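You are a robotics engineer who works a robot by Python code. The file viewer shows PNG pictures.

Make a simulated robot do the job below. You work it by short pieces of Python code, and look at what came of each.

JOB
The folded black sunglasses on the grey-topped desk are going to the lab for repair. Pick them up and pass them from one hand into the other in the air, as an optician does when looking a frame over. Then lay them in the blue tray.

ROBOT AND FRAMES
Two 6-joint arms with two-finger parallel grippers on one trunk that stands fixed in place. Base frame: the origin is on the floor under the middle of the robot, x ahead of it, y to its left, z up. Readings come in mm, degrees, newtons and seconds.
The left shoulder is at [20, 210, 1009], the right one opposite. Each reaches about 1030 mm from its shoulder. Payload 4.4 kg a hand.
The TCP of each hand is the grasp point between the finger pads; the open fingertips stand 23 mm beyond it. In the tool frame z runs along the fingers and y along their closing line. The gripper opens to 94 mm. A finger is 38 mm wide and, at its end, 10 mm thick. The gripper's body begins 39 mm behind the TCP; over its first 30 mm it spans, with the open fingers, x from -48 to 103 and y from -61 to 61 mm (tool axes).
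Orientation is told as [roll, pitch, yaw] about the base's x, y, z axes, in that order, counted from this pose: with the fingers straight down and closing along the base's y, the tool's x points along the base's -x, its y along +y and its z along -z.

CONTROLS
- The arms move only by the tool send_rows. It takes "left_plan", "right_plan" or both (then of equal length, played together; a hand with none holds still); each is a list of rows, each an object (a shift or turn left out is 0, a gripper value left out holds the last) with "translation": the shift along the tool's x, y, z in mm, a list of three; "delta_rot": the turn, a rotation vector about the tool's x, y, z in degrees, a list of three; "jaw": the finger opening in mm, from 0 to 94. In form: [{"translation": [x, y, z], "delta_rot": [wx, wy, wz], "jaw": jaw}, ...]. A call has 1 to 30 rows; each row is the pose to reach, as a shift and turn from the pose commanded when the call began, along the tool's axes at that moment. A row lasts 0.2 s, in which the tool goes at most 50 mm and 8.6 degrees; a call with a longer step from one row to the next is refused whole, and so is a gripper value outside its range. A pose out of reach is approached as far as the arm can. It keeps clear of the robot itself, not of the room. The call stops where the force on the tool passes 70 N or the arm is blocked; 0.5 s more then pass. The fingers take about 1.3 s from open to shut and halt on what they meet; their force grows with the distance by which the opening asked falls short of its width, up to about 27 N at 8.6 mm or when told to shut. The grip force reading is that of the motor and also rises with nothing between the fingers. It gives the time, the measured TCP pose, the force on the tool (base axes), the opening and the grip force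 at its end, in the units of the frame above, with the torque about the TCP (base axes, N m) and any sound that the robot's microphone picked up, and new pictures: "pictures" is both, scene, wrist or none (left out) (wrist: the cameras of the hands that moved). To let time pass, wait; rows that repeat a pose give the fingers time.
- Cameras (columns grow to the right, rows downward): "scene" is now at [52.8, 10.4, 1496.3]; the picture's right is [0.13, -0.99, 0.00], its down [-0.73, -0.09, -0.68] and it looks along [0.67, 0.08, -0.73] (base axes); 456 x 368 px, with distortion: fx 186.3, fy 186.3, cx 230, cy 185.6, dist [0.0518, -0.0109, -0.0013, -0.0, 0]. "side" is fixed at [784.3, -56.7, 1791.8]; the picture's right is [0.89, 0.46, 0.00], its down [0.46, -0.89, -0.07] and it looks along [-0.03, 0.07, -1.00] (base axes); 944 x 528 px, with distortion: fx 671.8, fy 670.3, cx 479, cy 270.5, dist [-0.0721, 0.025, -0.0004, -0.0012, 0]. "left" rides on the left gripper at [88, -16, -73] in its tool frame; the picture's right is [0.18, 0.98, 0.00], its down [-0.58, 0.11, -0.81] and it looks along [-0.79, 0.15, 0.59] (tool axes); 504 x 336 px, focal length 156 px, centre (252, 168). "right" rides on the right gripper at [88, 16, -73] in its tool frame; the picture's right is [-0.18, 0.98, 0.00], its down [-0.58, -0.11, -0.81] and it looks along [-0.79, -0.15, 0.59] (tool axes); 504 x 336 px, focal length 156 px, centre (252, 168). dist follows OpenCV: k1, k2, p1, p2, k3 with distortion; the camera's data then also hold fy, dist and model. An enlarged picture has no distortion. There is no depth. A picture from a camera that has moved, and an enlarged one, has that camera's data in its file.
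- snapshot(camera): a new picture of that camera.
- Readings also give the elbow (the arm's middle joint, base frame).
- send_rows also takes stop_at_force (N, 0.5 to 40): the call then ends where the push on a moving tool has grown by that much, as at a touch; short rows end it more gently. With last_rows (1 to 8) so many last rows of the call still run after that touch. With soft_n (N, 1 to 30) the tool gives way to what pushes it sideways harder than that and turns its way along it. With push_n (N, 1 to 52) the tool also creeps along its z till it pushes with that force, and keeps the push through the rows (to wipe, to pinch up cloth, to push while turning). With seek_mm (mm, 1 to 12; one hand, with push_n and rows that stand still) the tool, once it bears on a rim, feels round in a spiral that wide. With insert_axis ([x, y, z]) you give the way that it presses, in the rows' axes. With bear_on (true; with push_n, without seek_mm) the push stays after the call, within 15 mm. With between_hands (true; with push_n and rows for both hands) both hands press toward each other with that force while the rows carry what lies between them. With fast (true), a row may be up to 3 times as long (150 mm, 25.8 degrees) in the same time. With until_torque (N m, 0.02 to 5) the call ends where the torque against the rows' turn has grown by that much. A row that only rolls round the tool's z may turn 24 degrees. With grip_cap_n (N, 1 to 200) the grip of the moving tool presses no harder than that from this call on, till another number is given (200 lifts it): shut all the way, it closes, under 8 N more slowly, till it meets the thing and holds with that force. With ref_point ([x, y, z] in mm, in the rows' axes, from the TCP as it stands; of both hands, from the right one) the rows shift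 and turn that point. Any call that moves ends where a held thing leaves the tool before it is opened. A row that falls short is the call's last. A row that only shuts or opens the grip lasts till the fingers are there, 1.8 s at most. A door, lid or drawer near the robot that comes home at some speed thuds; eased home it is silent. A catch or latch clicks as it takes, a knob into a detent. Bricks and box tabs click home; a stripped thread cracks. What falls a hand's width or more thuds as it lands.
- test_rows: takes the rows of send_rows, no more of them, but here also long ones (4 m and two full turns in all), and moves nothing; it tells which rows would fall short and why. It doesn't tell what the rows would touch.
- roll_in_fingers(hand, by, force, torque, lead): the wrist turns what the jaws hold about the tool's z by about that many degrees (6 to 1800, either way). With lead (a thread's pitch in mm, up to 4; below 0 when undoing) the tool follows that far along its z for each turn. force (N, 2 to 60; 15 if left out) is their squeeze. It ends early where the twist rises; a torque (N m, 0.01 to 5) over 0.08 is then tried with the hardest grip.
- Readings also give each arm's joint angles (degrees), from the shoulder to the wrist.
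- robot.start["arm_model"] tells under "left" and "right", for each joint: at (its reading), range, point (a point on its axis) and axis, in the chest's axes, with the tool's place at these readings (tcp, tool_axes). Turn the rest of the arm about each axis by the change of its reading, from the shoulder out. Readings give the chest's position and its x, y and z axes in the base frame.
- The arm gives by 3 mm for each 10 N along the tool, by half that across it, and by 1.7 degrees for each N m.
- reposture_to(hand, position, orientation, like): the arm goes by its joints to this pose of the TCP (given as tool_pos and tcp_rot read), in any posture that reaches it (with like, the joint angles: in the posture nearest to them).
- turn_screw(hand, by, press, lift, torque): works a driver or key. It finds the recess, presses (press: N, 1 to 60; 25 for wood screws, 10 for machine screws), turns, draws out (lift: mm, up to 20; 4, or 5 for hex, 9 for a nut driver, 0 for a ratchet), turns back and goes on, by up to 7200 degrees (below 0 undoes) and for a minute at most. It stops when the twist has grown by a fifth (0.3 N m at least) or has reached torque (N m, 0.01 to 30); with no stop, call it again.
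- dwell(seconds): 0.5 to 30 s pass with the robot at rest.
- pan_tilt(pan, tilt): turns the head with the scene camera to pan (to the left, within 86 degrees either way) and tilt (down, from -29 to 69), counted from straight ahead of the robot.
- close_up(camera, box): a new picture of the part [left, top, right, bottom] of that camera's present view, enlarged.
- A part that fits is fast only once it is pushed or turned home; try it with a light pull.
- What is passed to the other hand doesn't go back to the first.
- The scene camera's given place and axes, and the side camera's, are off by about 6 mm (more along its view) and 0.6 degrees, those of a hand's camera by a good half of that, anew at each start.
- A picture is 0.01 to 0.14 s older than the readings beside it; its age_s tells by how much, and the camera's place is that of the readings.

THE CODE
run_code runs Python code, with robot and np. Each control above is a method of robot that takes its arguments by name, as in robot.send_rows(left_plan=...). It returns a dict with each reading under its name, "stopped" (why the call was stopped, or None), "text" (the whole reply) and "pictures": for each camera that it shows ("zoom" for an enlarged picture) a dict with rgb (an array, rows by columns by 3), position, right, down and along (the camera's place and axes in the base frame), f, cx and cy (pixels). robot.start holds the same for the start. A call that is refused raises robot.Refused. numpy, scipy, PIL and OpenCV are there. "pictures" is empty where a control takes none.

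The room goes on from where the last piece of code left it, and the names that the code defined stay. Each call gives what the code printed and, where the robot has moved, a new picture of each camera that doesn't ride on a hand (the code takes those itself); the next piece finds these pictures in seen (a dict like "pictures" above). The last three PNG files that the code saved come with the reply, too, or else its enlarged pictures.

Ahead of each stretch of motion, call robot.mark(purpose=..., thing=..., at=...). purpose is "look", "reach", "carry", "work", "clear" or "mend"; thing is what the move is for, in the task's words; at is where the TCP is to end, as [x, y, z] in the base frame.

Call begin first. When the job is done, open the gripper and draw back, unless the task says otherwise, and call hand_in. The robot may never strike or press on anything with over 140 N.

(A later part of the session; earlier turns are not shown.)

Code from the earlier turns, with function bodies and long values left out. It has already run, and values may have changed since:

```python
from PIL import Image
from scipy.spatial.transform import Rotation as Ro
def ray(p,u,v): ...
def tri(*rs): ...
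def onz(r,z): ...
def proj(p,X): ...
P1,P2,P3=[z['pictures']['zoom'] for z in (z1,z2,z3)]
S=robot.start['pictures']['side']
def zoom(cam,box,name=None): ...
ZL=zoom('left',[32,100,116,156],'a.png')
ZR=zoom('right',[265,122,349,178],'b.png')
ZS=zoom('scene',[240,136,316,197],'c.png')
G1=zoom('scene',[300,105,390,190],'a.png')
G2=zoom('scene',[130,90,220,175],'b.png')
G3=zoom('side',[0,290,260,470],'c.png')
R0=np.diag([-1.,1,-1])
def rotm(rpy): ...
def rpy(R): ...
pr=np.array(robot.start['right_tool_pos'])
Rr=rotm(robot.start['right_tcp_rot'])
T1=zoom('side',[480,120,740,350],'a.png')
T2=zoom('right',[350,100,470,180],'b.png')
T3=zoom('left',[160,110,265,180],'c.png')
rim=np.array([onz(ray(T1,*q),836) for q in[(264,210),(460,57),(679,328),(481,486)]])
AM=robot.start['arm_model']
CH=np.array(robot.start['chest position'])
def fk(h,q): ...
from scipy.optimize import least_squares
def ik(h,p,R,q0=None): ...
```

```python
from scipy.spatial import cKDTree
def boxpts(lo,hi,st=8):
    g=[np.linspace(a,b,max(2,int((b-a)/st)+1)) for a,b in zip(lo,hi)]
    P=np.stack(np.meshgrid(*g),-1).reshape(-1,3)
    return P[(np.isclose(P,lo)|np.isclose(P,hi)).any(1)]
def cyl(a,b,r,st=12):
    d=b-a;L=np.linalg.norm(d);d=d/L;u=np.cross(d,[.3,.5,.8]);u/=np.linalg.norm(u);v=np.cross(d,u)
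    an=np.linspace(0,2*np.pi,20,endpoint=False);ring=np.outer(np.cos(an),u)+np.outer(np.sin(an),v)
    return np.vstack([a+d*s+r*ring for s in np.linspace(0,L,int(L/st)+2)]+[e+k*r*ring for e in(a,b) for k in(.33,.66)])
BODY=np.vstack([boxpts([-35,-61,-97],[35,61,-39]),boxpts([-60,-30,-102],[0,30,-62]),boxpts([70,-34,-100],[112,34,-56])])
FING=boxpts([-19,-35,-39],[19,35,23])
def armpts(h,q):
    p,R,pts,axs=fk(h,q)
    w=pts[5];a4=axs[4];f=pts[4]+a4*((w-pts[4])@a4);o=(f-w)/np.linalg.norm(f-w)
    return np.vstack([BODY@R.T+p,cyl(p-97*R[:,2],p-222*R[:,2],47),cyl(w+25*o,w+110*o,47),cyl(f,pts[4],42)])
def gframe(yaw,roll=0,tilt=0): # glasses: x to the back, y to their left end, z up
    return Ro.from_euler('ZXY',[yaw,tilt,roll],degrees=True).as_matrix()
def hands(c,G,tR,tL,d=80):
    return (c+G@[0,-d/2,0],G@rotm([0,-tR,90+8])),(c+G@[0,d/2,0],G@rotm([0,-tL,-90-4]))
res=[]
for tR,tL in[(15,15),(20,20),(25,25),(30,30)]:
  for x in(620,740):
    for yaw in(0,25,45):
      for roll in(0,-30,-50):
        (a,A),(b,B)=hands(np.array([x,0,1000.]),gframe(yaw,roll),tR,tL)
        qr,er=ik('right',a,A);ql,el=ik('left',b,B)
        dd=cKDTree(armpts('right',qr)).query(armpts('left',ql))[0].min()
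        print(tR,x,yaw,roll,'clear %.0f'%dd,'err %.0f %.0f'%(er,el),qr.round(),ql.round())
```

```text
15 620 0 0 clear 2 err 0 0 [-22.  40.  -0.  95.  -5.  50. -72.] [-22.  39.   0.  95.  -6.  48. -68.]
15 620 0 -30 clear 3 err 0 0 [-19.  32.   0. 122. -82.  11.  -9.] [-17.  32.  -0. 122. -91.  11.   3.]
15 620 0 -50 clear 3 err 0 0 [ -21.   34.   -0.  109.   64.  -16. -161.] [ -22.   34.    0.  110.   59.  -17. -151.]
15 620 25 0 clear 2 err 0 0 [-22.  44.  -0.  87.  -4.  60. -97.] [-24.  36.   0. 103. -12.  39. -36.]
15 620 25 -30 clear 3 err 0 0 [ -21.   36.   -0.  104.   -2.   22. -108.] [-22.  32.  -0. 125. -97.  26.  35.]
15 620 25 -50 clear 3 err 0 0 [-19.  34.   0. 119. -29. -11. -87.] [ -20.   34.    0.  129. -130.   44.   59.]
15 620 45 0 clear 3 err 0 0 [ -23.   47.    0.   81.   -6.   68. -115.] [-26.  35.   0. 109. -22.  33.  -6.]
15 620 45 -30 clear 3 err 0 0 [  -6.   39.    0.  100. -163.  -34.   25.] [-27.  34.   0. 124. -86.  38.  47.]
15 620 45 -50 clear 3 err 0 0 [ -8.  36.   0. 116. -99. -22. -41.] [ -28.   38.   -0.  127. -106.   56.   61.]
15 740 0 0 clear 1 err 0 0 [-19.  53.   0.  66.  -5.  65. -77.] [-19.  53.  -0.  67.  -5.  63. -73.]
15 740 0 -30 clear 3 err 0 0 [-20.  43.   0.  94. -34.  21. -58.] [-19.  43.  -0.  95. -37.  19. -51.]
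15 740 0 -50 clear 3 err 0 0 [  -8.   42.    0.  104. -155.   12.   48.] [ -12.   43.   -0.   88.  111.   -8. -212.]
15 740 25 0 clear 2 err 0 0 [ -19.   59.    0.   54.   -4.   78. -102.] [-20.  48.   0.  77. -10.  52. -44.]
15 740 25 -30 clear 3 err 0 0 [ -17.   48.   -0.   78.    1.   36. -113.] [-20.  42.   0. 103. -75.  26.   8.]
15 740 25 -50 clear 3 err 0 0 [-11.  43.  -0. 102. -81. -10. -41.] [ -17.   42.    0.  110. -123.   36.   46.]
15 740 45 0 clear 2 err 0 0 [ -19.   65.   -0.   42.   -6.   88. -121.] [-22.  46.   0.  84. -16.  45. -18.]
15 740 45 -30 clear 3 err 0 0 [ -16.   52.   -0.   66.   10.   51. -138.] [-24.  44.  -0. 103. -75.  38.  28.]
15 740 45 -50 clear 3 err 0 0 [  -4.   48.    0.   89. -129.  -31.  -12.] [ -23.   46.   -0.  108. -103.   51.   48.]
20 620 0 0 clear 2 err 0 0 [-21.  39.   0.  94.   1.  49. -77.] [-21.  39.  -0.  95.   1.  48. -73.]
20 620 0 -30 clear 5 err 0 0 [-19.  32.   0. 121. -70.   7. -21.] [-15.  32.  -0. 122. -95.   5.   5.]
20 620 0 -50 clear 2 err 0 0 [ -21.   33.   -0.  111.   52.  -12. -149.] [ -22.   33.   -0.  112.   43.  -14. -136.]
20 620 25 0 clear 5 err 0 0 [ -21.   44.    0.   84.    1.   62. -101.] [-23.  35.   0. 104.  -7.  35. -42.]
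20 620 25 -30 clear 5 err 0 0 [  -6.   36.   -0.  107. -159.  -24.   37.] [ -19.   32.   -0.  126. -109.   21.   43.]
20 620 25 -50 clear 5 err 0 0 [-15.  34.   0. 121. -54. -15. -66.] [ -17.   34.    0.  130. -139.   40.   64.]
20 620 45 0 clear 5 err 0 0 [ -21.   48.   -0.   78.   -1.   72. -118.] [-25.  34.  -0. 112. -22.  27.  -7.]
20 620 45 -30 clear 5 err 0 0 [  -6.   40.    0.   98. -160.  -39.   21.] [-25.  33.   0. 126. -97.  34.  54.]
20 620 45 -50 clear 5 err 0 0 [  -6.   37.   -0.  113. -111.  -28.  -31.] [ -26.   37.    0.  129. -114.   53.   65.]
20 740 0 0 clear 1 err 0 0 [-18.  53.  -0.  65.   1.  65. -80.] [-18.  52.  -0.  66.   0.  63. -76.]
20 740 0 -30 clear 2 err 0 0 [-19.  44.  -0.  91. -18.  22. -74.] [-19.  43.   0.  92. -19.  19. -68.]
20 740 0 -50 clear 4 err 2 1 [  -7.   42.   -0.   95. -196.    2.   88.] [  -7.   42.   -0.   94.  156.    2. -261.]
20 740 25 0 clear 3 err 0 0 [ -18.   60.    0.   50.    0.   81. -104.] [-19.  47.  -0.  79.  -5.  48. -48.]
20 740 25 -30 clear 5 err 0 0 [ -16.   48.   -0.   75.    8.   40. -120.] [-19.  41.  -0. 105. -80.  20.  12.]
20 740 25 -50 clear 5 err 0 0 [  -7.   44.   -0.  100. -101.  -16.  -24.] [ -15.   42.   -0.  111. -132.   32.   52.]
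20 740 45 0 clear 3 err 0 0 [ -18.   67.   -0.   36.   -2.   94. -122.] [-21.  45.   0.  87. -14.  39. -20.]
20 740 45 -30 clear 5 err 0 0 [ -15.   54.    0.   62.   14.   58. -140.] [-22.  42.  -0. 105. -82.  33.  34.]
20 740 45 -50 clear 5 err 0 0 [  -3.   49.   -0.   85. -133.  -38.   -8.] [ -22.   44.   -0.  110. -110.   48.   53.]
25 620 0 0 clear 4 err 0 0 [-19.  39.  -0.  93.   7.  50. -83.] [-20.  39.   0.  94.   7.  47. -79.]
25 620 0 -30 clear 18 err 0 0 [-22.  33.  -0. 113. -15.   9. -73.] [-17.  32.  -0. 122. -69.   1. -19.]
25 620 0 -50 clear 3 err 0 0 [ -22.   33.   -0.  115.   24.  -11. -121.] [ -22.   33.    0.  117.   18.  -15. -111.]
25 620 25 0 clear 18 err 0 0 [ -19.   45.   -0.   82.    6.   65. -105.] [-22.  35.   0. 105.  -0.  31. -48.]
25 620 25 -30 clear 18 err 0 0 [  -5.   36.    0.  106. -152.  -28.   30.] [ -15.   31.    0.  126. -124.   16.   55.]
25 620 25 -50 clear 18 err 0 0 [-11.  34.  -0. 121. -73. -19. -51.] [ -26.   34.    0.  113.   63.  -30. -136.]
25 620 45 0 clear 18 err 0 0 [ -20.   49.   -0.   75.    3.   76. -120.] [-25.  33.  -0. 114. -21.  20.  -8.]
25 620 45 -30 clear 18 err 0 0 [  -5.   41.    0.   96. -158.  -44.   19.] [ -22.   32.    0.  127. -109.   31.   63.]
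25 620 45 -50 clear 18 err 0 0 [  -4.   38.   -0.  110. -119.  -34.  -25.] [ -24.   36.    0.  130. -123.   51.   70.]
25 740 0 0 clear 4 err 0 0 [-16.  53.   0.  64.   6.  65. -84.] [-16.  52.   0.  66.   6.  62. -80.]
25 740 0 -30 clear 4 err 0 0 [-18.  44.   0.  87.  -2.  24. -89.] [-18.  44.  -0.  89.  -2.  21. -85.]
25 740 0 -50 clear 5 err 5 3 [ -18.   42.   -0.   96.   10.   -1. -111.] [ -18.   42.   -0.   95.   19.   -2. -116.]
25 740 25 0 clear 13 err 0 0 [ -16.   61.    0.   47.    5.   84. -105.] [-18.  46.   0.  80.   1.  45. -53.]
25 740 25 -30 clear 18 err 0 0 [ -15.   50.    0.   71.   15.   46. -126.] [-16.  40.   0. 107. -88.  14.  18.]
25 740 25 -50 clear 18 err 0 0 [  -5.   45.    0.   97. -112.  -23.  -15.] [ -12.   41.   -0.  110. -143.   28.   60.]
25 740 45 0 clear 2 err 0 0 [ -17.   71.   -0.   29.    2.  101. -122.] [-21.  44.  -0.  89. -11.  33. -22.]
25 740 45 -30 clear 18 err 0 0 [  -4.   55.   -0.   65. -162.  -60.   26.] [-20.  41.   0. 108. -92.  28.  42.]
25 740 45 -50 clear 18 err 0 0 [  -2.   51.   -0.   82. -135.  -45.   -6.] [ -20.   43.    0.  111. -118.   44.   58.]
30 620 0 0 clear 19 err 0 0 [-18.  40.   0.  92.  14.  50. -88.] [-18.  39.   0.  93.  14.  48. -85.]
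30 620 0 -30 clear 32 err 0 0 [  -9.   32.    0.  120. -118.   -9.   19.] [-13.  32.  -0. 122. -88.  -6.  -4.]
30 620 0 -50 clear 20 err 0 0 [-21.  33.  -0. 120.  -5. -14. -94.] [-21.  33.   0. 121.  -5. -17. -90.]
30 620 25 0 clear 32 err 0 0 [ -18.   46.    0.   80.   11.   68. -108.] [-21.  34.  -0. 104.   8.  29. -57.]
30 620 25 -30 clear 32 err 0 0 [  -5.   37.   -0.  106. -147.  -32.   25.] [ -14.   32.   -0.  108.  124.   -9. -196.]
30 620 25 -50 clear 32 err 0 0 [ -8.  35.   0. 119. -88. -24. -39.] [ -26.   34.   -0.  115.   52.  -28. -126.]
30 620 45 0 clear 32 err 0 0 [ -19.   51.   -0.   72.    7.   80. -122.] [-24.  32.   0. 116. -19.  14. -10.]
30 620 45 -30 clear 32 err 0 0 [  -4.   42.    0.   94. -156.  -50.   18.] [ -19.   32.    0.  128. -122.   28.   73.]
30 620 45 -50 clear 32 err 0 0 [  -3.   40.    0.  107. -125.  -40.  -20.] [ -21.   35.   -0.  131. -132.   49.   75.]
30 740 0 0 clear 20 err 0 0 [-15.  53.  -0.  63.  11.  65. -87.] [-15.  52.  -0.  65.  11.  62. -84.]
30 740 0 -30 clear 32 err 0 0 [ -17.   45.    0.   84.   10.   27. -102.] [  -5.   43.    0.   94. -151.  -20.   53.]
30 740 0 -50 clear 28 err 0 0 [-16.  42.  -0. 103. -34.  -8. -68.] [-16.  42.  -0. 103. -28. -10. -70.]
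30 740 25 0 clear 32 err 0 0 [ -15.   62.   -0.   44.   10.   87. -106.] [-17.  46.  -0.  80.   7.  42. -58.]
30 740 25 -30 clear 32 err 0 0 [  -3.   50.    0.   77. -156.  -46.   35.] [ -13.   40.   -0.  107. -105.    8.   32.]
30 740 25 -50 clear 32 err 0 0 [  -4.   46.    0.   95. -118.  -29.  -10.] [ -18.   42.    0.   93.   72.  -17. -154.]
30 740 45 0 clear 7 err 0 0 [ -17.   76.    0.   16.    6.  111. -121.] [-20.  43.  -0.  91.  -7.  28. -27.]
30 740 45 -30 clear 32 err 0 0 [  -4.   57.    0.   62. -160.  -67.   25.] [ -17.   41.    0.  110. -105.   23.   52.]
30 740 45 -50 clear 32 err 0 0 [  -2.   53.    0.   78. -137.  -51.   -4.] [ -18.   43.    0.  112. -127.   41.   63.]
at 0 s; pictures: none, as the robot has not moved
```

```python
from scipy.spatial.transform import Slerp
cmd={h:(np.array(robot.start[h+'_tool_pos']),rotm([0,0,0])) for h in('left','right')}
def row(h,p,R,jaw=None):
    p0,Rc=cmd[h]
    r={'translation':(Rc.T@(np.array(p)-p0)).tolist(),'delta_rot':Ro.from_matrix(Rc.T@R).as_rotvec(degrees=True).tolist()}
    if jaw is not None:r['jaw']=float(jaw)
    return r
pick=(np.array([851.,-168,829]),rotm([0,-29,98]))
print('pick',ik('right',*pick))
place=(np.array([866.,150,833]),rotm([0,-29,-25]))
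print('place',ik('left',*place))
for c in([800,-20,930],[790,-40,930],[780,-60,930],[740,-20,950],[700,0,960]):
  for yaw in(10,20,30):
    (a,A),(b,B)=hands(np.array(c,float),gframe(yaw),29,29,74)
    qr,er=ik('right',a,A);ql,el=ik('left',b,B)
    dd=cKDTree(armpts('right',qr)).query(armpts('left',ql))[0].min()
    t=robot.test_rows(right_plan=[row('right',*pick),row('right',a,A),row('right',a,A)],left_plan=[row('left',*cmd['left']),row('left',b-70*B[:,2],B),row('left',b,B)])
    print(c,yaw,'clear %.0f'%dd,'err %.0f %.0f'%(er,el),qr.round(),ql.round(),t['text'][:260])
```

```text
pick (array([ -1.4,  85.5,   0. ,   9.7,   8.8,  88.2, -96.4]), np.float64(1.568558651698611))
place (array([ -6. ,  65. ,  -0. ,  65. , -20.5,  25.9,  -7.1]), np.float64(3.710420044917385e-05))
[800, -20, 930] 10 clear 12 err 0 0 [-11.  70.   0.  36.   9.  81. -97.] [-15.  62.   0.  56.   9.  57. -75.] every row is in reach
[800, -20, 930] 20 clear 18 err 0 0 [ -12.   78.    0.   18.    8.   95. -104.] [-15.  59.   0.  63.   7.  49. -65.] every row is in reach
[800, -20, 930] 30 clear 10 err 13 0 [ -12.   82.    0.   10.    7.  102. -112.] [-16.  57.   0.  69.   4.  40. -53.] right hand would fall short: row 2, 3 (row 2: the arm is stretched; short by 113.0 mm and 22.0 degrees; no clear posture reaches the last pose from here; it does with the tool turned by [16.0, -21.0, -15.0] degrees about the base axes)
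[790, -40, 930] 10 clear 13 err 0 0 [-10.  67.   0.  43.   9.  78. -99.] [-16.  62.   0.  58.   9.  55. -73.] every row is in reach
[790, -40, 930] 20 clear 22 err 0 0 [ -11.   72.    0.   31.    8.   89. -106.] [-17.  59.  -0.  65.   7.  47. -63.] every row is in reach
[790, -40, 930] 30 clear 8 err 4 0 [ -11.   82.    0.   10.    7.  104. -113.] [-18.  57.  -0.  71.   4.  39. -51.] right hand would fall short: row 2, 3 (row 2: the arm is stretched; short by 9.0 mm and 2.0 degrees; no clear posture reaches the last pose from here; it does with the tool turned by [16.0, -21.0, -15.0] degrees about the base axes)
[780, -60, 930] 10 clear 12 err 0 0 [  -9.   64.    0.   48.    9.   76. -100.] [-18.  61.   0.  60.   9.  53. -72.] every row is in reach
[780, -60, 930] 20 clear 23 err 0 0 [  -9.   68.    0.   38.    8.   86. -108.] [-19.  59.   0.  67.   7.  45. -62.] every row is in reach
[780, -60, 930] 30 clear 13 err 0 0 [ -10.   75.    0.   24.    6.   97. -115.] [-20.  57.   0.  73.   3.  37. -49.] every row is in reach
[740, -20, 950] 10 clear 12 err 0 0 [-13.  58.   0.  60.  10.  69. -98.] [-16.  53.   0.  73.  10.  49. -74.] every row is in reach
[740, -20, 950] 20 clear 20 err 0 0 [ -13.   61.   -0.   53.    9.   77. -105.] [-17.  51.   0.  78.   8.  41. -64.] every row is in reach
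[740, -20, 950] 30 clear 23 err 0 0 [ -13.   65.    0.   46.    7.   85. -113.] [-18.  49.   0.  84.   4.  34. -51.] every row is in reach
[700, 0, 960] 10 clear 12 err 0 0 [-15.  53.  -0.  71.  11.  63. -97.] [-16.  47.   0.  83.  11.  45. -76.] every row is in reach
[700, 0, 960] 20 clear 18 err 0 0 [ -15.   56.   -0.   65.   10.   71. -104.] [-17.  45.   0.  88.   9.  38. -65.] every row is in reach
[700, 0, 960] 30 clear 23 err 0 0 [ -16.   59.   -0.   59.    8.   78. -112.] [-18.  44.  -0.  92.   4.  30. -52.] every row is in reach
at 0 s; pictures: scene, side
```

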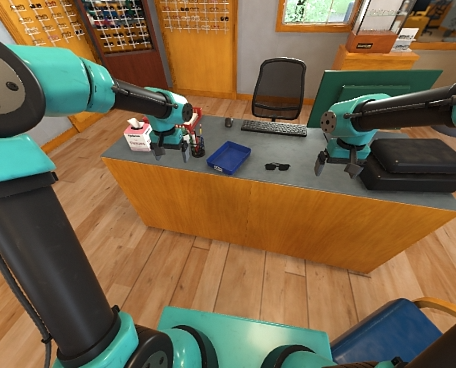

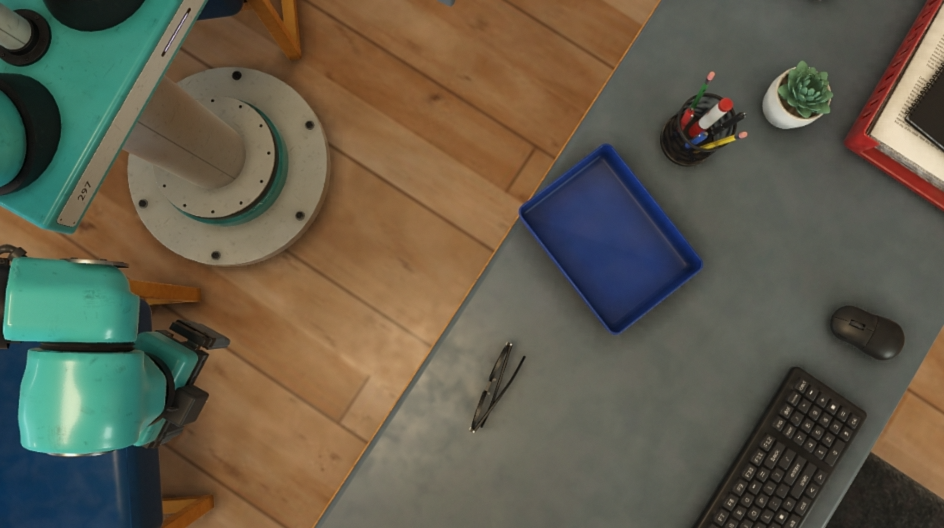

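```python
print('desk edge',[onz(ray(S,*q),797) for q in[(315,527),(430,352),(660,0)]])
def lean(a): return Ro.from_euler('y',-a,degrees=True).as_matrix()
for yaw in(90,93,96):
  for l in(0,2,4):
    R=lean(l)@rotm([0,-29,yaw]);p=np.array([851.,-168,829])
    print(yaw,l,ik('right',p,R)[0],robot.test_rows(right_plan=[row('right',p-70*R[:,2],R),row('right',p,R)])['text'][:100])
for c in([825,-40,930],[810,-40,940]):
  for yaw in(15,25):
   for roll in(-12,-20):
    (a,A),(b,B)=hands(np.array(c,float),gframe(yaw,roll),29,29,74)
    qr,er=ik('right',a,A,[-9,68,0,38,8,86,-108]);ql,el=ik('left',b,B,[-19,59,0,67,7,45,-62])
    dd=cKDTree(armpts('right',qr)).query(armpts('left',ql))[0].min()
    print(c,yaw,roll,'clear %.0f'%dd,'err %.0f %.0f'%(er,el),qr.round(),ql.round())
```

```text
desk edge [array([ 711.2, -437.1,  797. ]), array([ 742., -132.,  797.]), array([806.5, 513.7, 797. ])]
90 0 [ -1.4  77.8  -0.   27.2   9.3  75.  -91. ] every row is in reach
90 2 [ -1.4  75.9  -0.   31.5   9.4  70.9 -92.4] every row is in reach
90 4 [ -1.4  74.3   0.   35.1   9.7  67.2 -93.8] every row is in reach
93 0 [ -1.4  79.8  -0.   22.6   9.1  79.  -93.2] every row is in reach
93 2 [ -1.4  77.4   0.   28.    9.2  74.3 -94.6] every row is in reach
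93 4 [ -1.4  75.6   0.   32.2   9.4  70.2 -96. ] every row is in reach
96 0 [ -1.4  83.3   0.   14.8   8.9  84.7 -95.1] right hand would fall short: row 1 (row 1: the arm is stretched; short by 3.0 mm and 1.0 degrees; an
96 2 [ -1.4  79.3  -0.   23.7   9.   78.1 -96.8] every row is in reach
96 4 [ -1.4  77.    0.   28.8   9.1  73.5 -98.3] every row is in reach
[825, -40, 930] 15 -12 clear 18 err 0 0 [ -10.   70.    0.   35.   10.   74. -109.] [-17.  61.   0.  61.   2.  41. -69.]
[825, -40, 930] 15 -20 clear 23 err 0 0 [  -9.   65.    0.   46.   12.   62. -115.] [-18.  59.   0.  69.  -4.  29. -68.]
[825, -40, 930] 25 -12 clear 15 err 1 0 [ -10.   81.   -0.    9.   10.   93. -115.] [-18.  59.   0.  68.  -5.  33. -53.]
[825, -40, 930] 25 -20 clear 23 err 0 0 [  -9.   70.    0.   34.   13.   74. -122.] [-19.  57.   0.  76. -19.  22. -44.]
[810, -40, 940] 15 -12 clear 18 err 0 0 [ -10.   66.    0.   43.   10.   71. -109.] [-18.  59.  -0.  66.   2.  39. -69.]
[810, -40, 940] 15 -20 clear 23 err 0 0 [ -10.   62.   -0.   51.   12.   59. -115.] [-18.  57.  -0.  73.  -5.  28. -66.]
[810, -40, 940] 25 -12 clear 23 err 0 0 [ -10.   72.    0.   30.   10.   83. -117.] [-19.  57.   0.  72.  -6.  31. -52.]
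[810, -40, 940] 25 -20 clear 23 err 0 0 [ -10.   66.    0.   41.   13.   70. -123.] [-19.  55.  -0.  80. -21.  21. -41.]
at 0 s; pictures: scene, side
```

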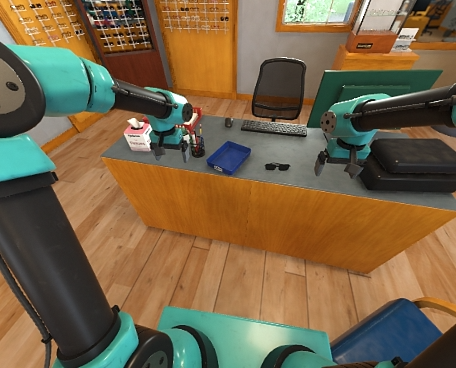

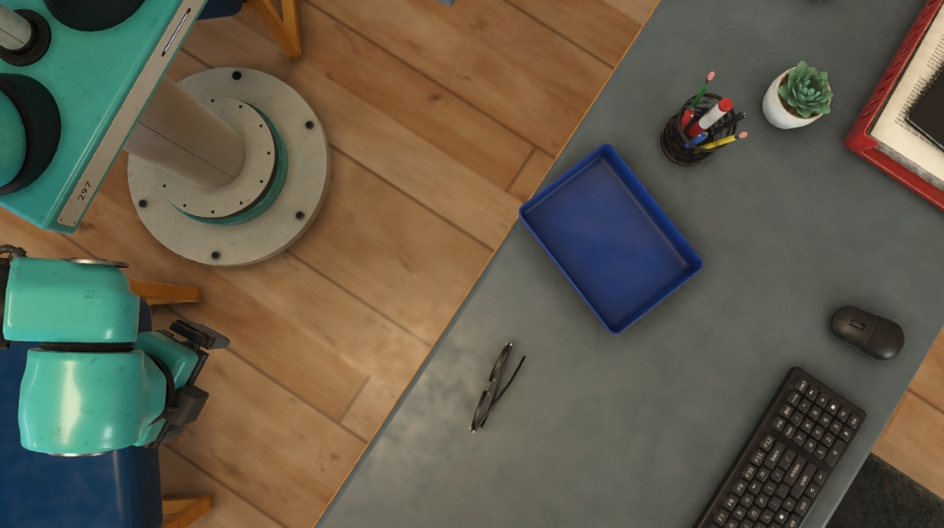

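```python
SC=robot.start['pictures']['scene']
case=[onz(ray(SC,*q),797) for q in[(367,189),(360,174)]];print('case',case)
assert max(c[1] for c in case)<-385
def ease(n,a=.3):
    t=(np.arange(400)+.5)/400
    v=np.sin(np.pi/2*np.clip(np.minimum(t,1-t)/a,0,1))**2+.02
    s=np.r_[0,np.cumsum(v)];return np.interp(np.arange(1,n+1)/n,np.linspace(0,1,401),s/s[-1])
def path(h,p,R,n,via=(),jaw=None,rot=(0,1),jaw0=None):
    p0,Rc=cmd[h];C=np.array([p0,*via,p],float)
    u=np.linspace(0,1,300)[:,None,None];B=np.repeat(C[None],300,0)
    while B.shape[1]>1:B=(1-u)*B[:,:-1]+u*B[:,1:]
    B=B[:,0];L=np.r_[0,np.cumsum(np.linalg.norm(np.diff(B,axis=0),axis=1))+1e-9*np.arange(1,300)];L/=L[-1]
    sl=Slerp([0,1],Ro.from_matrix([Rc,R]));rows=[]
    for s in ease(n):
        q=np.array([np.interp(s,L,B[:,k]) for k in range(3)])
        sr=np.clip((s-rot[0])/(rot[1]-rot[0]),0,1)
        rows.append(row(h,q,sl(sr).as_matrix(),jaw))
    return rows
def send(left=None,right=None,**k):
    global last
    a={}
    if left:a['left_plan']=left
    if right:a['right_plan']=right
    last=r=robot.send_rows(**a,**k)
    for h,pl in(('left',left),('right',right)):
        if not pl:continue
        p0,Rc=cmd[h];e=pl[-1]
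        cmd[h]=(p0+Rc@np.array(e.get('translation',[0,0,0.])),Rc@Ro.from_rotvec(e.get('delta_rot',[0,0,0.]),degrees=True).as_matrix())
        if r['stopped']:cmd[h]=(np.array(r[h+'_tool_pos']),rotm(r[h+'_tcp_rot']))
        print(h,'cmd',cmd[h][0],rpy(cmd[h][1]))
    print(r['text']);return r
Rp=lean(1.5)@rotm([0,-29,94]);pp=np.array([851.,-168,829]);pre=pp-65*Rp[:,2]
rows=path('right',pre,Rp,18,via=[pre-110*Rp[:,2]+[-30,0,0]],jaw=60)
t=robot.test_rows(right_plan=rows);print(t['text'])
assert 'every row' in t['text']
robot.mark(purpose='reach',thing='folded black sunglasses',at=pp.tolist())
r=send(right=rows,pictures='wrist')
W1=r['pictures']['right'];Image.fromarray(W1['rgb']).resize((1008,672),Image.LANCZOS).save('a.png')
```

```text
case [array([ 755.3, -579.1,  797. ]), array([ 863. , -581.7,  797. ])]
every row is in reach
right cmd [ 851.7 -199.4  885.9] [ -1.7 -28.9  94.8]
time_s: 3.9
left_tool_pos: [572.4, 303.1, 1078.2]
left_tcp_rot: [-0.1, -0.1, 0.1]
left_force: [0.2, 0.4, 0.7]
left_torque: [0.0, 0.03, -0.01]
left_opening: 94.2
left_finger_force: 0.0
left_joint angles: [-6.3, 21.0, 0.0, 104.6, -23.5, 58.8, 19.4]
left_elbow: [227.4, 331.6, 1413.4]
right_tool_pos: [850.8, -198.5, 884.8]
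right_tcp_rot: [-1.5, -28.7, 94.7]
right_force: [-0.2, -0.3, 0.6]
right_torque: [-0.01, -0.02, 0.01]
right_opening: 60.1
right_finger_force: 0.1
right_joint angles: [-0.7, 74.6, 0.0, 24.5, 8.7, 81.6, -94.8]
right_elbow: [478.7, -232.8, 1092.1]
right joints allow a turn about the tool's z of: [260.0, -70.0]
chest position: [-1.6, -0.4, 1008.3]
chest axes: [[1.0, 0.0, 0.0], [0.0, 1.0, 0.0], [0.0, 0.0, 1.0]]
head pan, tilt: [7.2, 47.2]
at 4 s; pictures: scene, side, a.png
```

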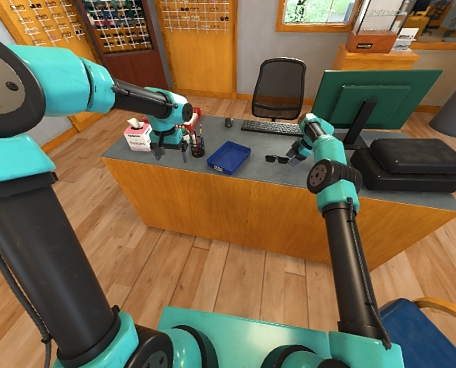

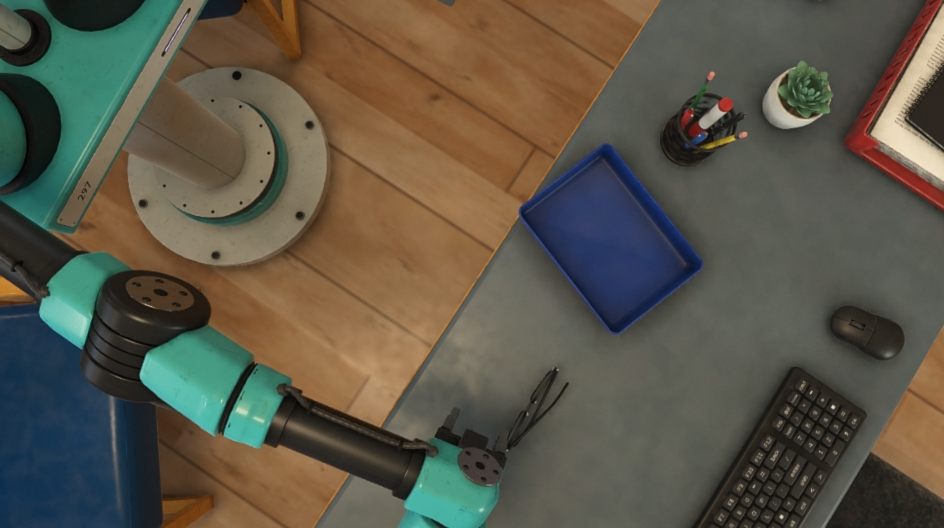

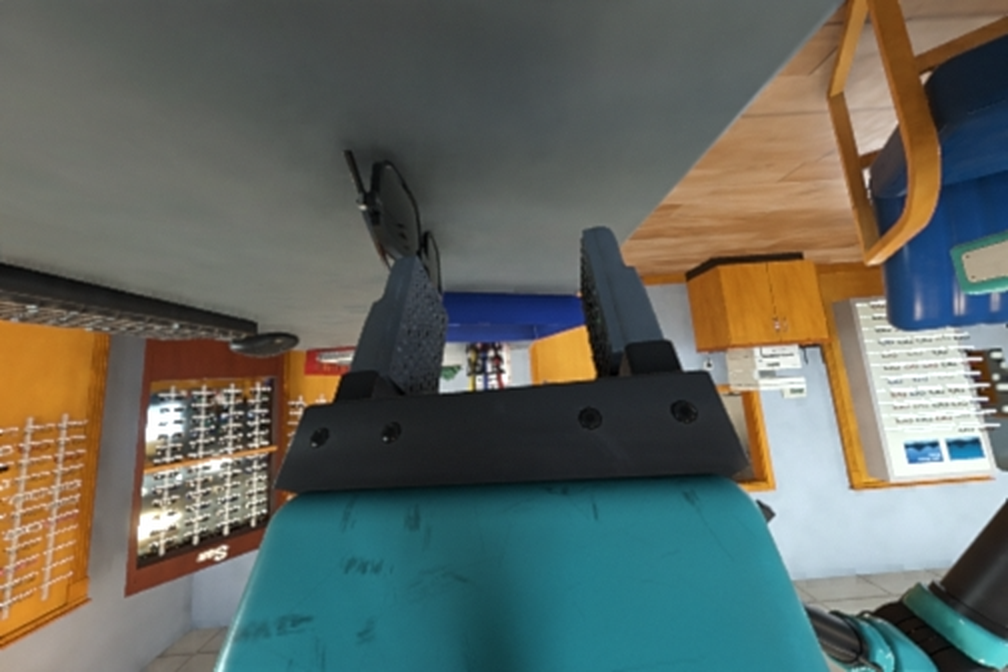

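```python
Q1=zoom('side',[465,350,605,470],'a.png')
Q2=zoom('right',[135,65,255,150],'b.png')
L0=robot.start['pictures']['left'];c=proj(L0,[900,-140,820]);print(c)
Q3=zoom('left',[c[0]-42,c[1]-28,c[0]+42,c[1]+28],'c.png')
```

```text
[ 84.4 144.4]
at 4 s; pictures: a.png, b.png, c.png
```

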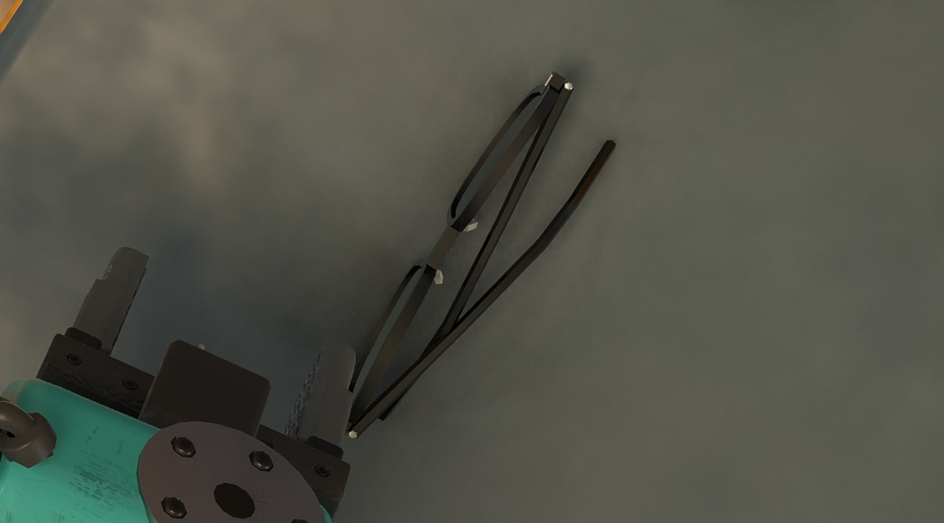

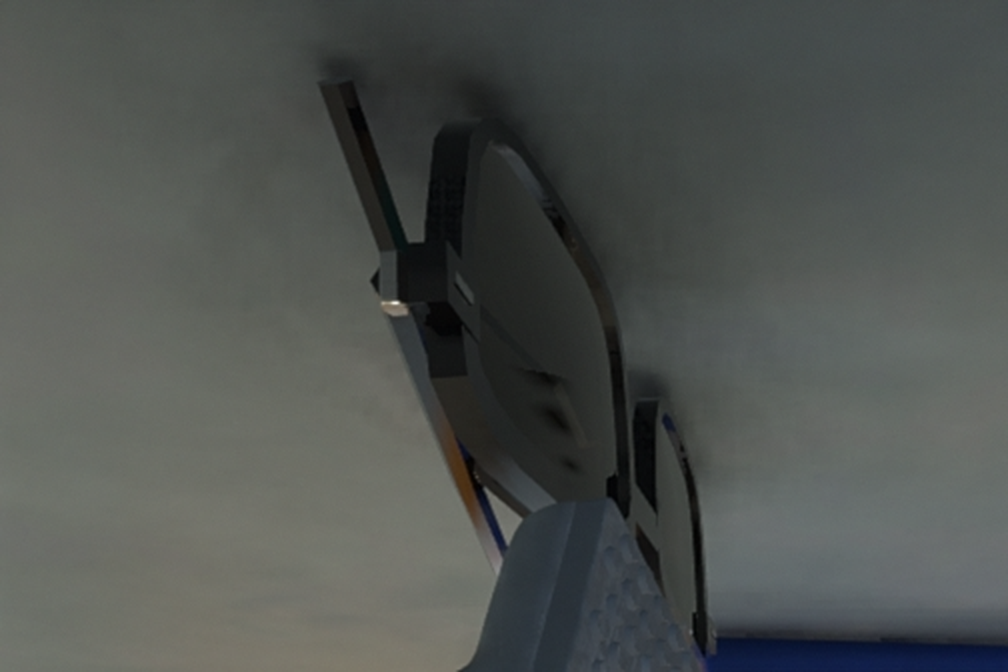

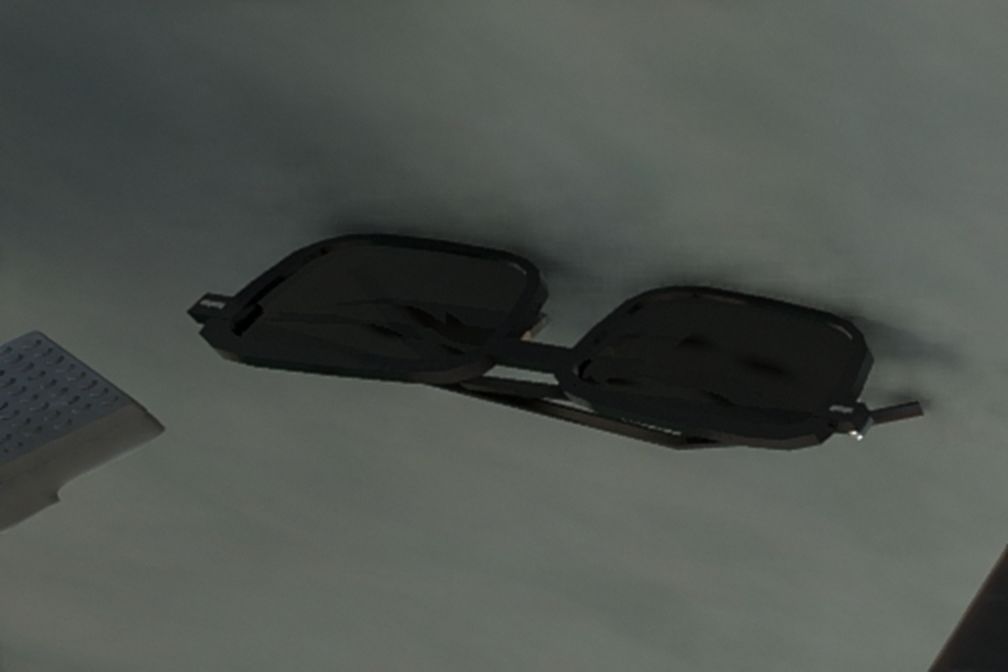

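```python
def meas(h,r=None):
    r=r or last;return np.array(r[h+'_tool_pos']),rotm(r[h+'_tcp_rot'])
p,R=meas('right')
print('R hinge',tri(ray(Q1,352.5,435),ray(Q2,395,308)))
print('R plate',tri(ray(Q3,213,302),ray(Q2,465,289)))
print('inner tip',tri(ray(Q1,383,417),ray(Q2,336,83)))
print('L hinge',tri(ray(Q1,568.5,86),ray(Q3,858,434)))
print('L plate',tri(ray(Q1,549,80),ray(Q3,841,408)))
print('bend',tri(ray(Q1,538,248),ray(Q3,680,446)))
print('tip',tri(ray(Q1,611,144),ray(Q3,920,408)))
# finger tips, in the tool frame
def ontool(rr,p,R,ax,val):
    o,d=rr;o=R.T@(o-p);d=R.T@d;return o+d*(val-o[ax])/d[ax]
print('side cam: tips',[ontool(ray(Q1,*q),p,R,0,-18) for q in[(148,256),(326,341),(122,247),(354,350)]])
print('left cam: tip',ontool(ray(Q3,164,430),p,R,1,-30),ontool(ray(Q3,37,331),p,R,1,-30))
print('right cam: tip',ontool(ray(Q2,610,499),p,R,0,18))
F1=zoom('right',[185,100,325,193],'a.png')
c=proj(L0,p+[10,0,-10]);F2=zoom('left',[c[0]-42,c[1]-28,c[0]+42,c[1]+28] if c[0]>42 else [0,c[1]-28,84,c[1]+28],'b.png')
F3=zoom('scene',[255,120,335,184],'c.png')
```

```text
R hinge (array([ 904.2, -201.3,  837. ]), [0.3, 0.3])
R plate (array([ 896.7, -194.7,  827.5]), [5.2, 5.2])
inner tip (array([ 914.2, -195.8,  806.6]), [0.5, 0.5])
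L hinge (array([917.5, -68.7, 823.7]), [0.5, 0.5])
L plate (array([910.9, -70.3, 821.2]), [0.9, 0.9])
bend (array([ 933.8, -120.5,  821.1]), [0.6, 0.6])
tip (array([943.7, -80.1, 792.7]), [0.5, 0.5])
side cam: tips [array([-18. ,  32.2,  19. ]), array([-18. , -29.3,  16. ]), array([-18. ,  40.8,  17.8]), array([-18. , -38.5,  17.6])]
left cam: tip [-21.6 -30.   27. ] [ 29.  -30.   28.8]
right cam: tip [ 18.  -30.2  19.5]
at 4 s; pictures: a.png, b.png, c.png
```

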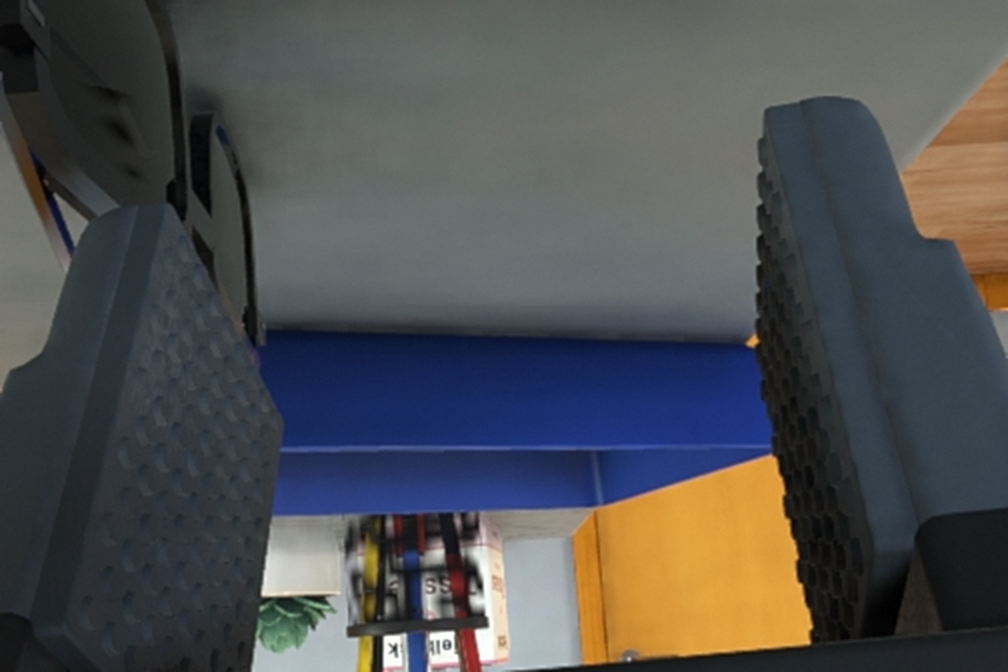

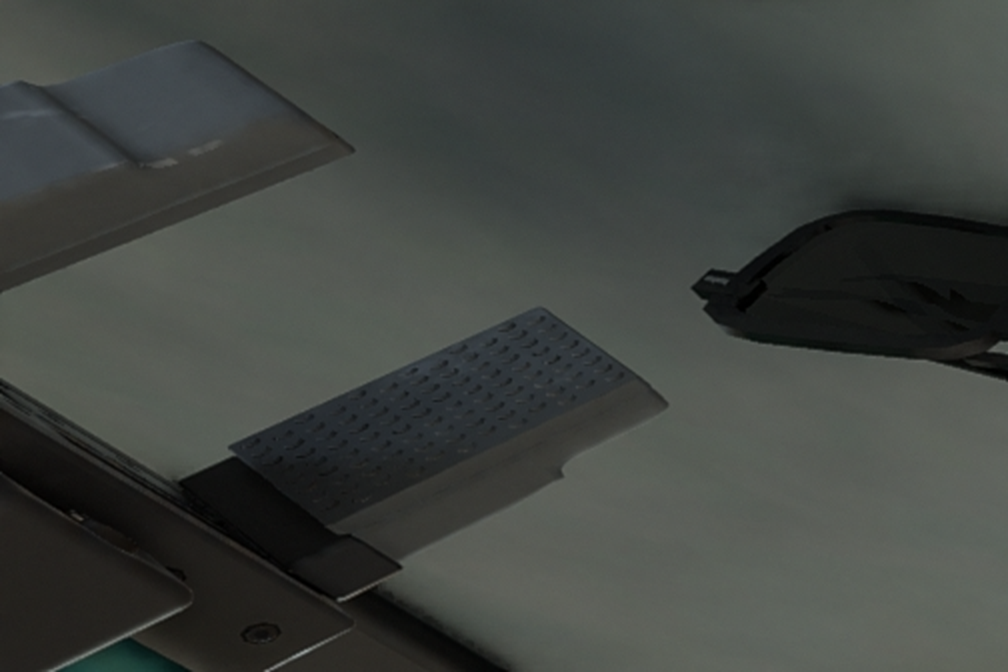

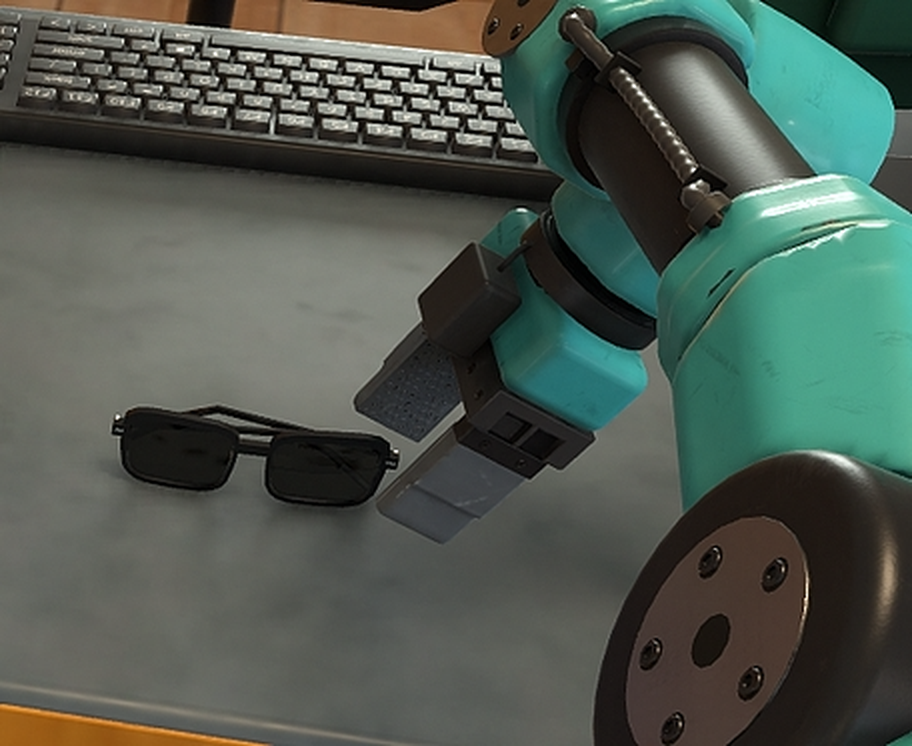

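```python
CAMS=['side','scene','left','right']
def axes(p): return np.array([p['right'],p['down'],p['along']]).T
def corr(p,cam,C=None):
    c=(CAL if C is None else C)[cam];A=axes(p);q=dict(p)
    q['position']=np.array(p['position'])+A@c[:3]
    B=A@Ro.from_rotvec(c[3:],degrees=True).as_matrix()
    q['right'],q['down'],q['along']=B.T;return q
p1_,R1_=meas('right')
tp=lambda *v:p1_+R1_@np.array(v,float)
known=[('left',F2,(538,307),tp(19,-30,23)),('left',F2,(637,376),tp(-19,-30,23)),('left',F2,(355,151),tp(-19,30,23)),
('right',F1,(168,203),tp(19,-30,23)),('right',F1,(283,425),tp(-19,-30,23)),('right',F1,(765,108),tp(19,30,23)),
('side',Q1,(148,256),tp(-19,30,23)),('side',Q1,(326,341),tp(-19,-30,23)),
('scene',F3,(357,411),tp(-19,-30,23)),('scene',F3,(418,442),tp(19,-30,23)),
('side',G3,(718,163),pr+Rr@[-19,47,23]),('scene',G1,(241,625),pr+Rr@[19,47,23])]
free={
'rh0':[('side',P1,(358.5,463.5)),('scene',ZS,(602,357)),('right',ZR,(266,410))],
'rp0':[('side',P1,(343,449)),('scene',ZS,(600,370)),('right',ZR,(267,386)),('left',ZL,(137,314))],
'lp0':[('side',P1,(499,80)),('scene',ZS,(301,364)),('left',ZL,(786,372))],
'lh0':[('side',P1,(519,84)),('scene',ZS,(301,350)),('left',ZL,(809,402))],
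'bend0':[('side',P1,(515,249)),('scene',ZS,(402,326)),('left',ZL,(647,446))],
'tip0':[('side',P1,(577,135)),('left',ZL,(918,398))],
'rh':[('side',Q1,(352.5,435)),('right',Q2,(395,308)),('scene',F3,(395,452))],
'rp':[('left',Q3,(213,302)),('right',Q2,(465,289)),('scene',F3,(393,466))],
'itip':[('side',Q1,(383,417)),('right',Q2,(336,83))],
'lh':[('side',Q1,(568.5,86)),('left',Q3,(858,434)),('scene',F3,(118,417))],
'lp':[('side',Q1,(549,80)),('left',Q3,(841,408)),('scene',F3,(116,430))],
'bend':[('side',Q1,(538,248)),('left',Q3,(680,446)),('scene',F3,(217,407))],
'tip':[('side',Q1,(611,144)),('left',Q3,(920,408))],
't_nr':[('side',T1,(264,210)),('right',T2,(535,173))],
't_nl':[('side',T1,(460,57)),('right',T2,(915,272)),('left',T3,(578,385))],
't_fl':[('side',T1,(679,328)),('right',T2,(275,642))],
't_floor':[('side',T1,(641,329)),('right',T2,(258,567)),('left',T3,(335,600))]}
def rres(p,uv,X):
    o,d=ray(p,*uv);return np.cross(X-o,d)
def BA():
    global CAL,PT
    names=list(free);X0=np.concatenate([tri(*[ray(p,*uv) for c,p,uv in free[n]])[0] for n in names])
    sg=np.concatenate([[4,4,8,.4,.4,.4]]*2+[[2,2,3,.25,.25,.25]]*2)
    def f(x):
        C={c:x[6*i:6*i+6] for i,c in enumerate(CAMS)};o=[x[:24]/sg]
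        for c,p,uv,X in known:o.append(rres(corr(p,c,C),uv,X)/1.2)
        for i,n in enumerate(names):
            for c,p,uv in free[n]:o.append(rres(corr(p,c,C),uv,x[24+3*i:27+3*i])/(2 if n[:2]=='t_' else .7))
        return np.concatenate(o)
    s=least_squares(f,np.r_[np.zeros(24),X0])
    CAL={c:s.x[6*i:6*i+6] for i,c in enumerate(CAMS)};PT={n:s.x[24+3*i:27+3*i] for i,n in enumerate(names)}
    for c in CAMS:print(c,CAL[c].round(2).tolist())
    print('known',[(c,round(float(np.linalg.norm(rres(corr(p,c),uv,X))),1)) for c,p,uv,X in known])
    for n in names:print(n,PT[n],[round(float(np.linalg.norm(rres(corr(p,c),uv,PT[n]))),1) for c,p,uv in free[n]])
BA()
# back housing
for a,b in[((176,340),(475,355)),((270,382),(419,297))]:
    pass
print('box',[R1_.T@(tri(ray(corr(Q1,'side'),*a),ray(corr(F3,'scene'),*b))[0]-p1_) for a,b in[((176,340),(425,335)),((270,382),(419,297))]])
```

```text
side [0.57, 1.7, 1.07, 0.26, -0.01, -0.53]
scene [-1.39, 2.12, -1.85, 0.36, -0.85, 0.28]
left [-0.09, 2.0, 0.68, -0.11, -0.02, -0.53]
right [-0.17, -2.58, -1.58, -0.16, 0.13, 0.21]
known [('left', 0.7), ('left', 0.2), ('left', 1.6), ('right', 0.7), ('right', 0.8), ('right', 1.3), ('side', 1.1), ('side', 1.3), ('scene', 0.7), ('scene', 1.1), ('side', 1.6), ('scene', 1.3)]
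rh0 [ 851.4 -196.7  832.8] [0.2, 0.5, 0.4]
rp0 [ 845.1 -195.7  829.7] [0.4, 0.9, 0.2, 0.5]
lp0 [834.1 -65.2 830.6] [0.2, 0.3, 0.3]
lh0 [840.8 -63.8 832.6] [0.6, 0.8, 0.2]
bend0 [ 865.  -110.7  830.7] [1.0, 0.7, 0.4]
tip0 [867.7 -69.5 802.6] [0.1, 0.1]
rh [ 906.  -197.9  831.6] [0.1, 0.1, 0.1]
rp [ 899.1 -196.6  829.1] [0.3, 0.5, 0.7]
itip [ 916.1 -192.3  800.2] [0.1, 0.1]
lh [916.2 -64.6 833. ] [0.5, 0.1, 0.6]
lp [909.3 -65.3 830.7] [0.5, 0.8, 0.8]
bend [ 932.3 -114.6  831.1] [1.2, 0.6, 0.7]
tip [941.8 -75.  803. ] [0.3, 0.3]
t_nr [761.7 110.  842. ] [0.7, 0.7]
t_nl [828.3 256.1 843. ] [0.9, 1.7, 2.1]
t_fl [1031.9  163.9  839.5] [2.9, 2.9]
t_floor [1016.3  160.7  809.6] [0.5, 0.5, 0.4]
box [array([-48.8,  14.2, -48.1]), array([-46.8, -15.2, -47. ])]
at 4 s; pictures: none, as the robot has not moved
```

```python
def cr(cam,p,u,v): return ray(corr(p,cam),u,v)
l=PT['lh']-PT['rh'];l[2]=0;l/=np.linalg.norm(l)
G0=np.array([np.cross(l,[0,0,1.]),l,[0,0,1.]]).T;O0=(PT['lh']+PT['rh'])/2;O0[2]=800
g=lambda X:G0.T@(np.array(X)-O0)
GM={n:g(PT[n]) for n in('rh','rp','itip','lh','lp','bend','tip')};print(GM)
for n,q,z in[('bridge front',(436,244),830),('R top rim front mid',(392,325),840),('R top rim front in',(420,274),838),('R top rim front out',(357,398),838),('L top front in',(455,218),838),('L top front out',(540,98),838),('R bottom front',(378,320),801),('L bottom front',(482,152),801),('temple back a',(400,393),830),('temple back b',(470,326),830),('temple back c',(543,253),830),('temple back d',(580,203),818),('temple back e',(616,147),803)]:
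    print(n,g(onz(cr('side',Q1,*q),z)))
def frontpt(cam,P,q):
    o,d=cr(cam,P,*q);o=g(o);d=G0.T@d;X=o+d*(-8.5-o[0])/d[0];return X
print('outline',[frontpt('scene',F3,q)[1:] for q in[(325,437),(320,507),(265,470),(238,465),(180,418),(175,489),(121,450),(382,478),(252,443),(252,455)]])
def hR(th,dyaw,lam): return Ro.from_euler('ZY',[dyaw,-lam],degrees=True).as_matrix()@rotm([0,-th,90])
for th,dy,lam in[(20,-5,14),(20,-5,16),(20,-5,18),(20,-9,15),(22,-6,16)]:
    Rg=hR(th,dy,lam);R=G0@Rg
    pg=np.array([4,-31,0.]);pg[2]=2-(Rg@[19,22,23])[2]
    p=O0+G0@pg
    print(th,dy,lam,p,'near in/out',pg+Rg@[-19,13,23],pg+Rg@[19,13,23],'far in',pg+Rg@[-19,-13,23],ik('right',p,R,[-1,75,0,25,9,80,-95])[0],robot.test_rows(right_plan=[row('right',p-55*R[:,2],R),row('right',p,R)])['text'][:90])
```

```text
{'rh': array([  0. , -66.8,  31.6]), 'rp': array([ -7. , -66.1,  29.1]), 'itip': array([  9.6, -60.5,   0.2]), 'lh': array([ 0. , 66.8, 33. ]), 'lp': array([-6.8, 65.6, 30.7]), 'bend': array([19.9, 18.2, 31.1]), 'tip': array([26.4, 58.3,  3. ])}
bridge front [-9.4  0.1 30. ]
R top rim front mid [ -9. -29.  40.]
R top rim front in [ -9.8 -10.4  38. ]
R top rim front out [ -6.  -55.2  38. ]
L top front in [-9.6 11.1 38. ]
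L top front out [-6.6 59.  38. ]
R bottom front [ -8.9 -33.9   1. ]
L bottom front [-8.9 32.8  1. ]
temple back a [  6.1 -47.2  30. ]
temple back b [ 14.1 -16.6  30. ]
temple back c [21.9 16.4 30. ]
temple back d [25.6 36.5 18. ]
temple back e [28.5 58.6  3. ]
outline [array([-31.9,  42. ]), array([-37.6,  -0.8]), array([-7.7, 18. ]), array([ 5.5, 19.1]), array([37. , 43.2]), array([33.2, -0.5]), array([62.4, 19.7]), array([-62.8,  21.6]), array([ 1.1, 33.4]), array([-0.1, 26.1])]
20 -5 14 [ 912.7 -162.4  834.6] near in/out [-2.7 -4.6 16.8] [ -2.7 -40.4   4.2] far in [22.5 -6.8 23.1] [ -4.1  83.8   0.   16.1  -3.2  64.  -80.8] every row is in reach
20 -5 16 [ 912.7 -162.4  835.1] near in/out [-2.1 -4.7 17. ] [ -1.6 -40.5   4.5] far in [22.8 -6.8 24.1] [ -4.2  79.6   0.   26.   -3.8  56.5 -80.9] every row is in reach
20 -5 18 [ 912.7 -162.4  835.5] near in/out [-1.4 -4.7 17.1] [ -0.5 -40.6   4.8] far in [23.2 -6.9 25.2] [ -4.3  77.3  -0.   31.4  -4.3  51.5 -81. ] every row is in reach
20 -9 15 [ 912.7 -162.4  834.8] near in/out [-0.5 -4.2 16.9] [ -2.8 -40.    4.3] far in [24.3 -8.2 23.6] [ -4.4  79.1  -0.   27.4  -5.3  55.4 -75.8] every row is in reach
22 -6 16 [ 912.7 -162.4  835.4] near in/out [-1.8 -4.  18.2] [ -1.6 -39.5   4.5] far in [23.1 -6.6 25.3] [ -3.9  79.1   0.   26.7  -1.7  55.7 -81.5] every row is in reach
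at 4 s; pictures: scene, side
```

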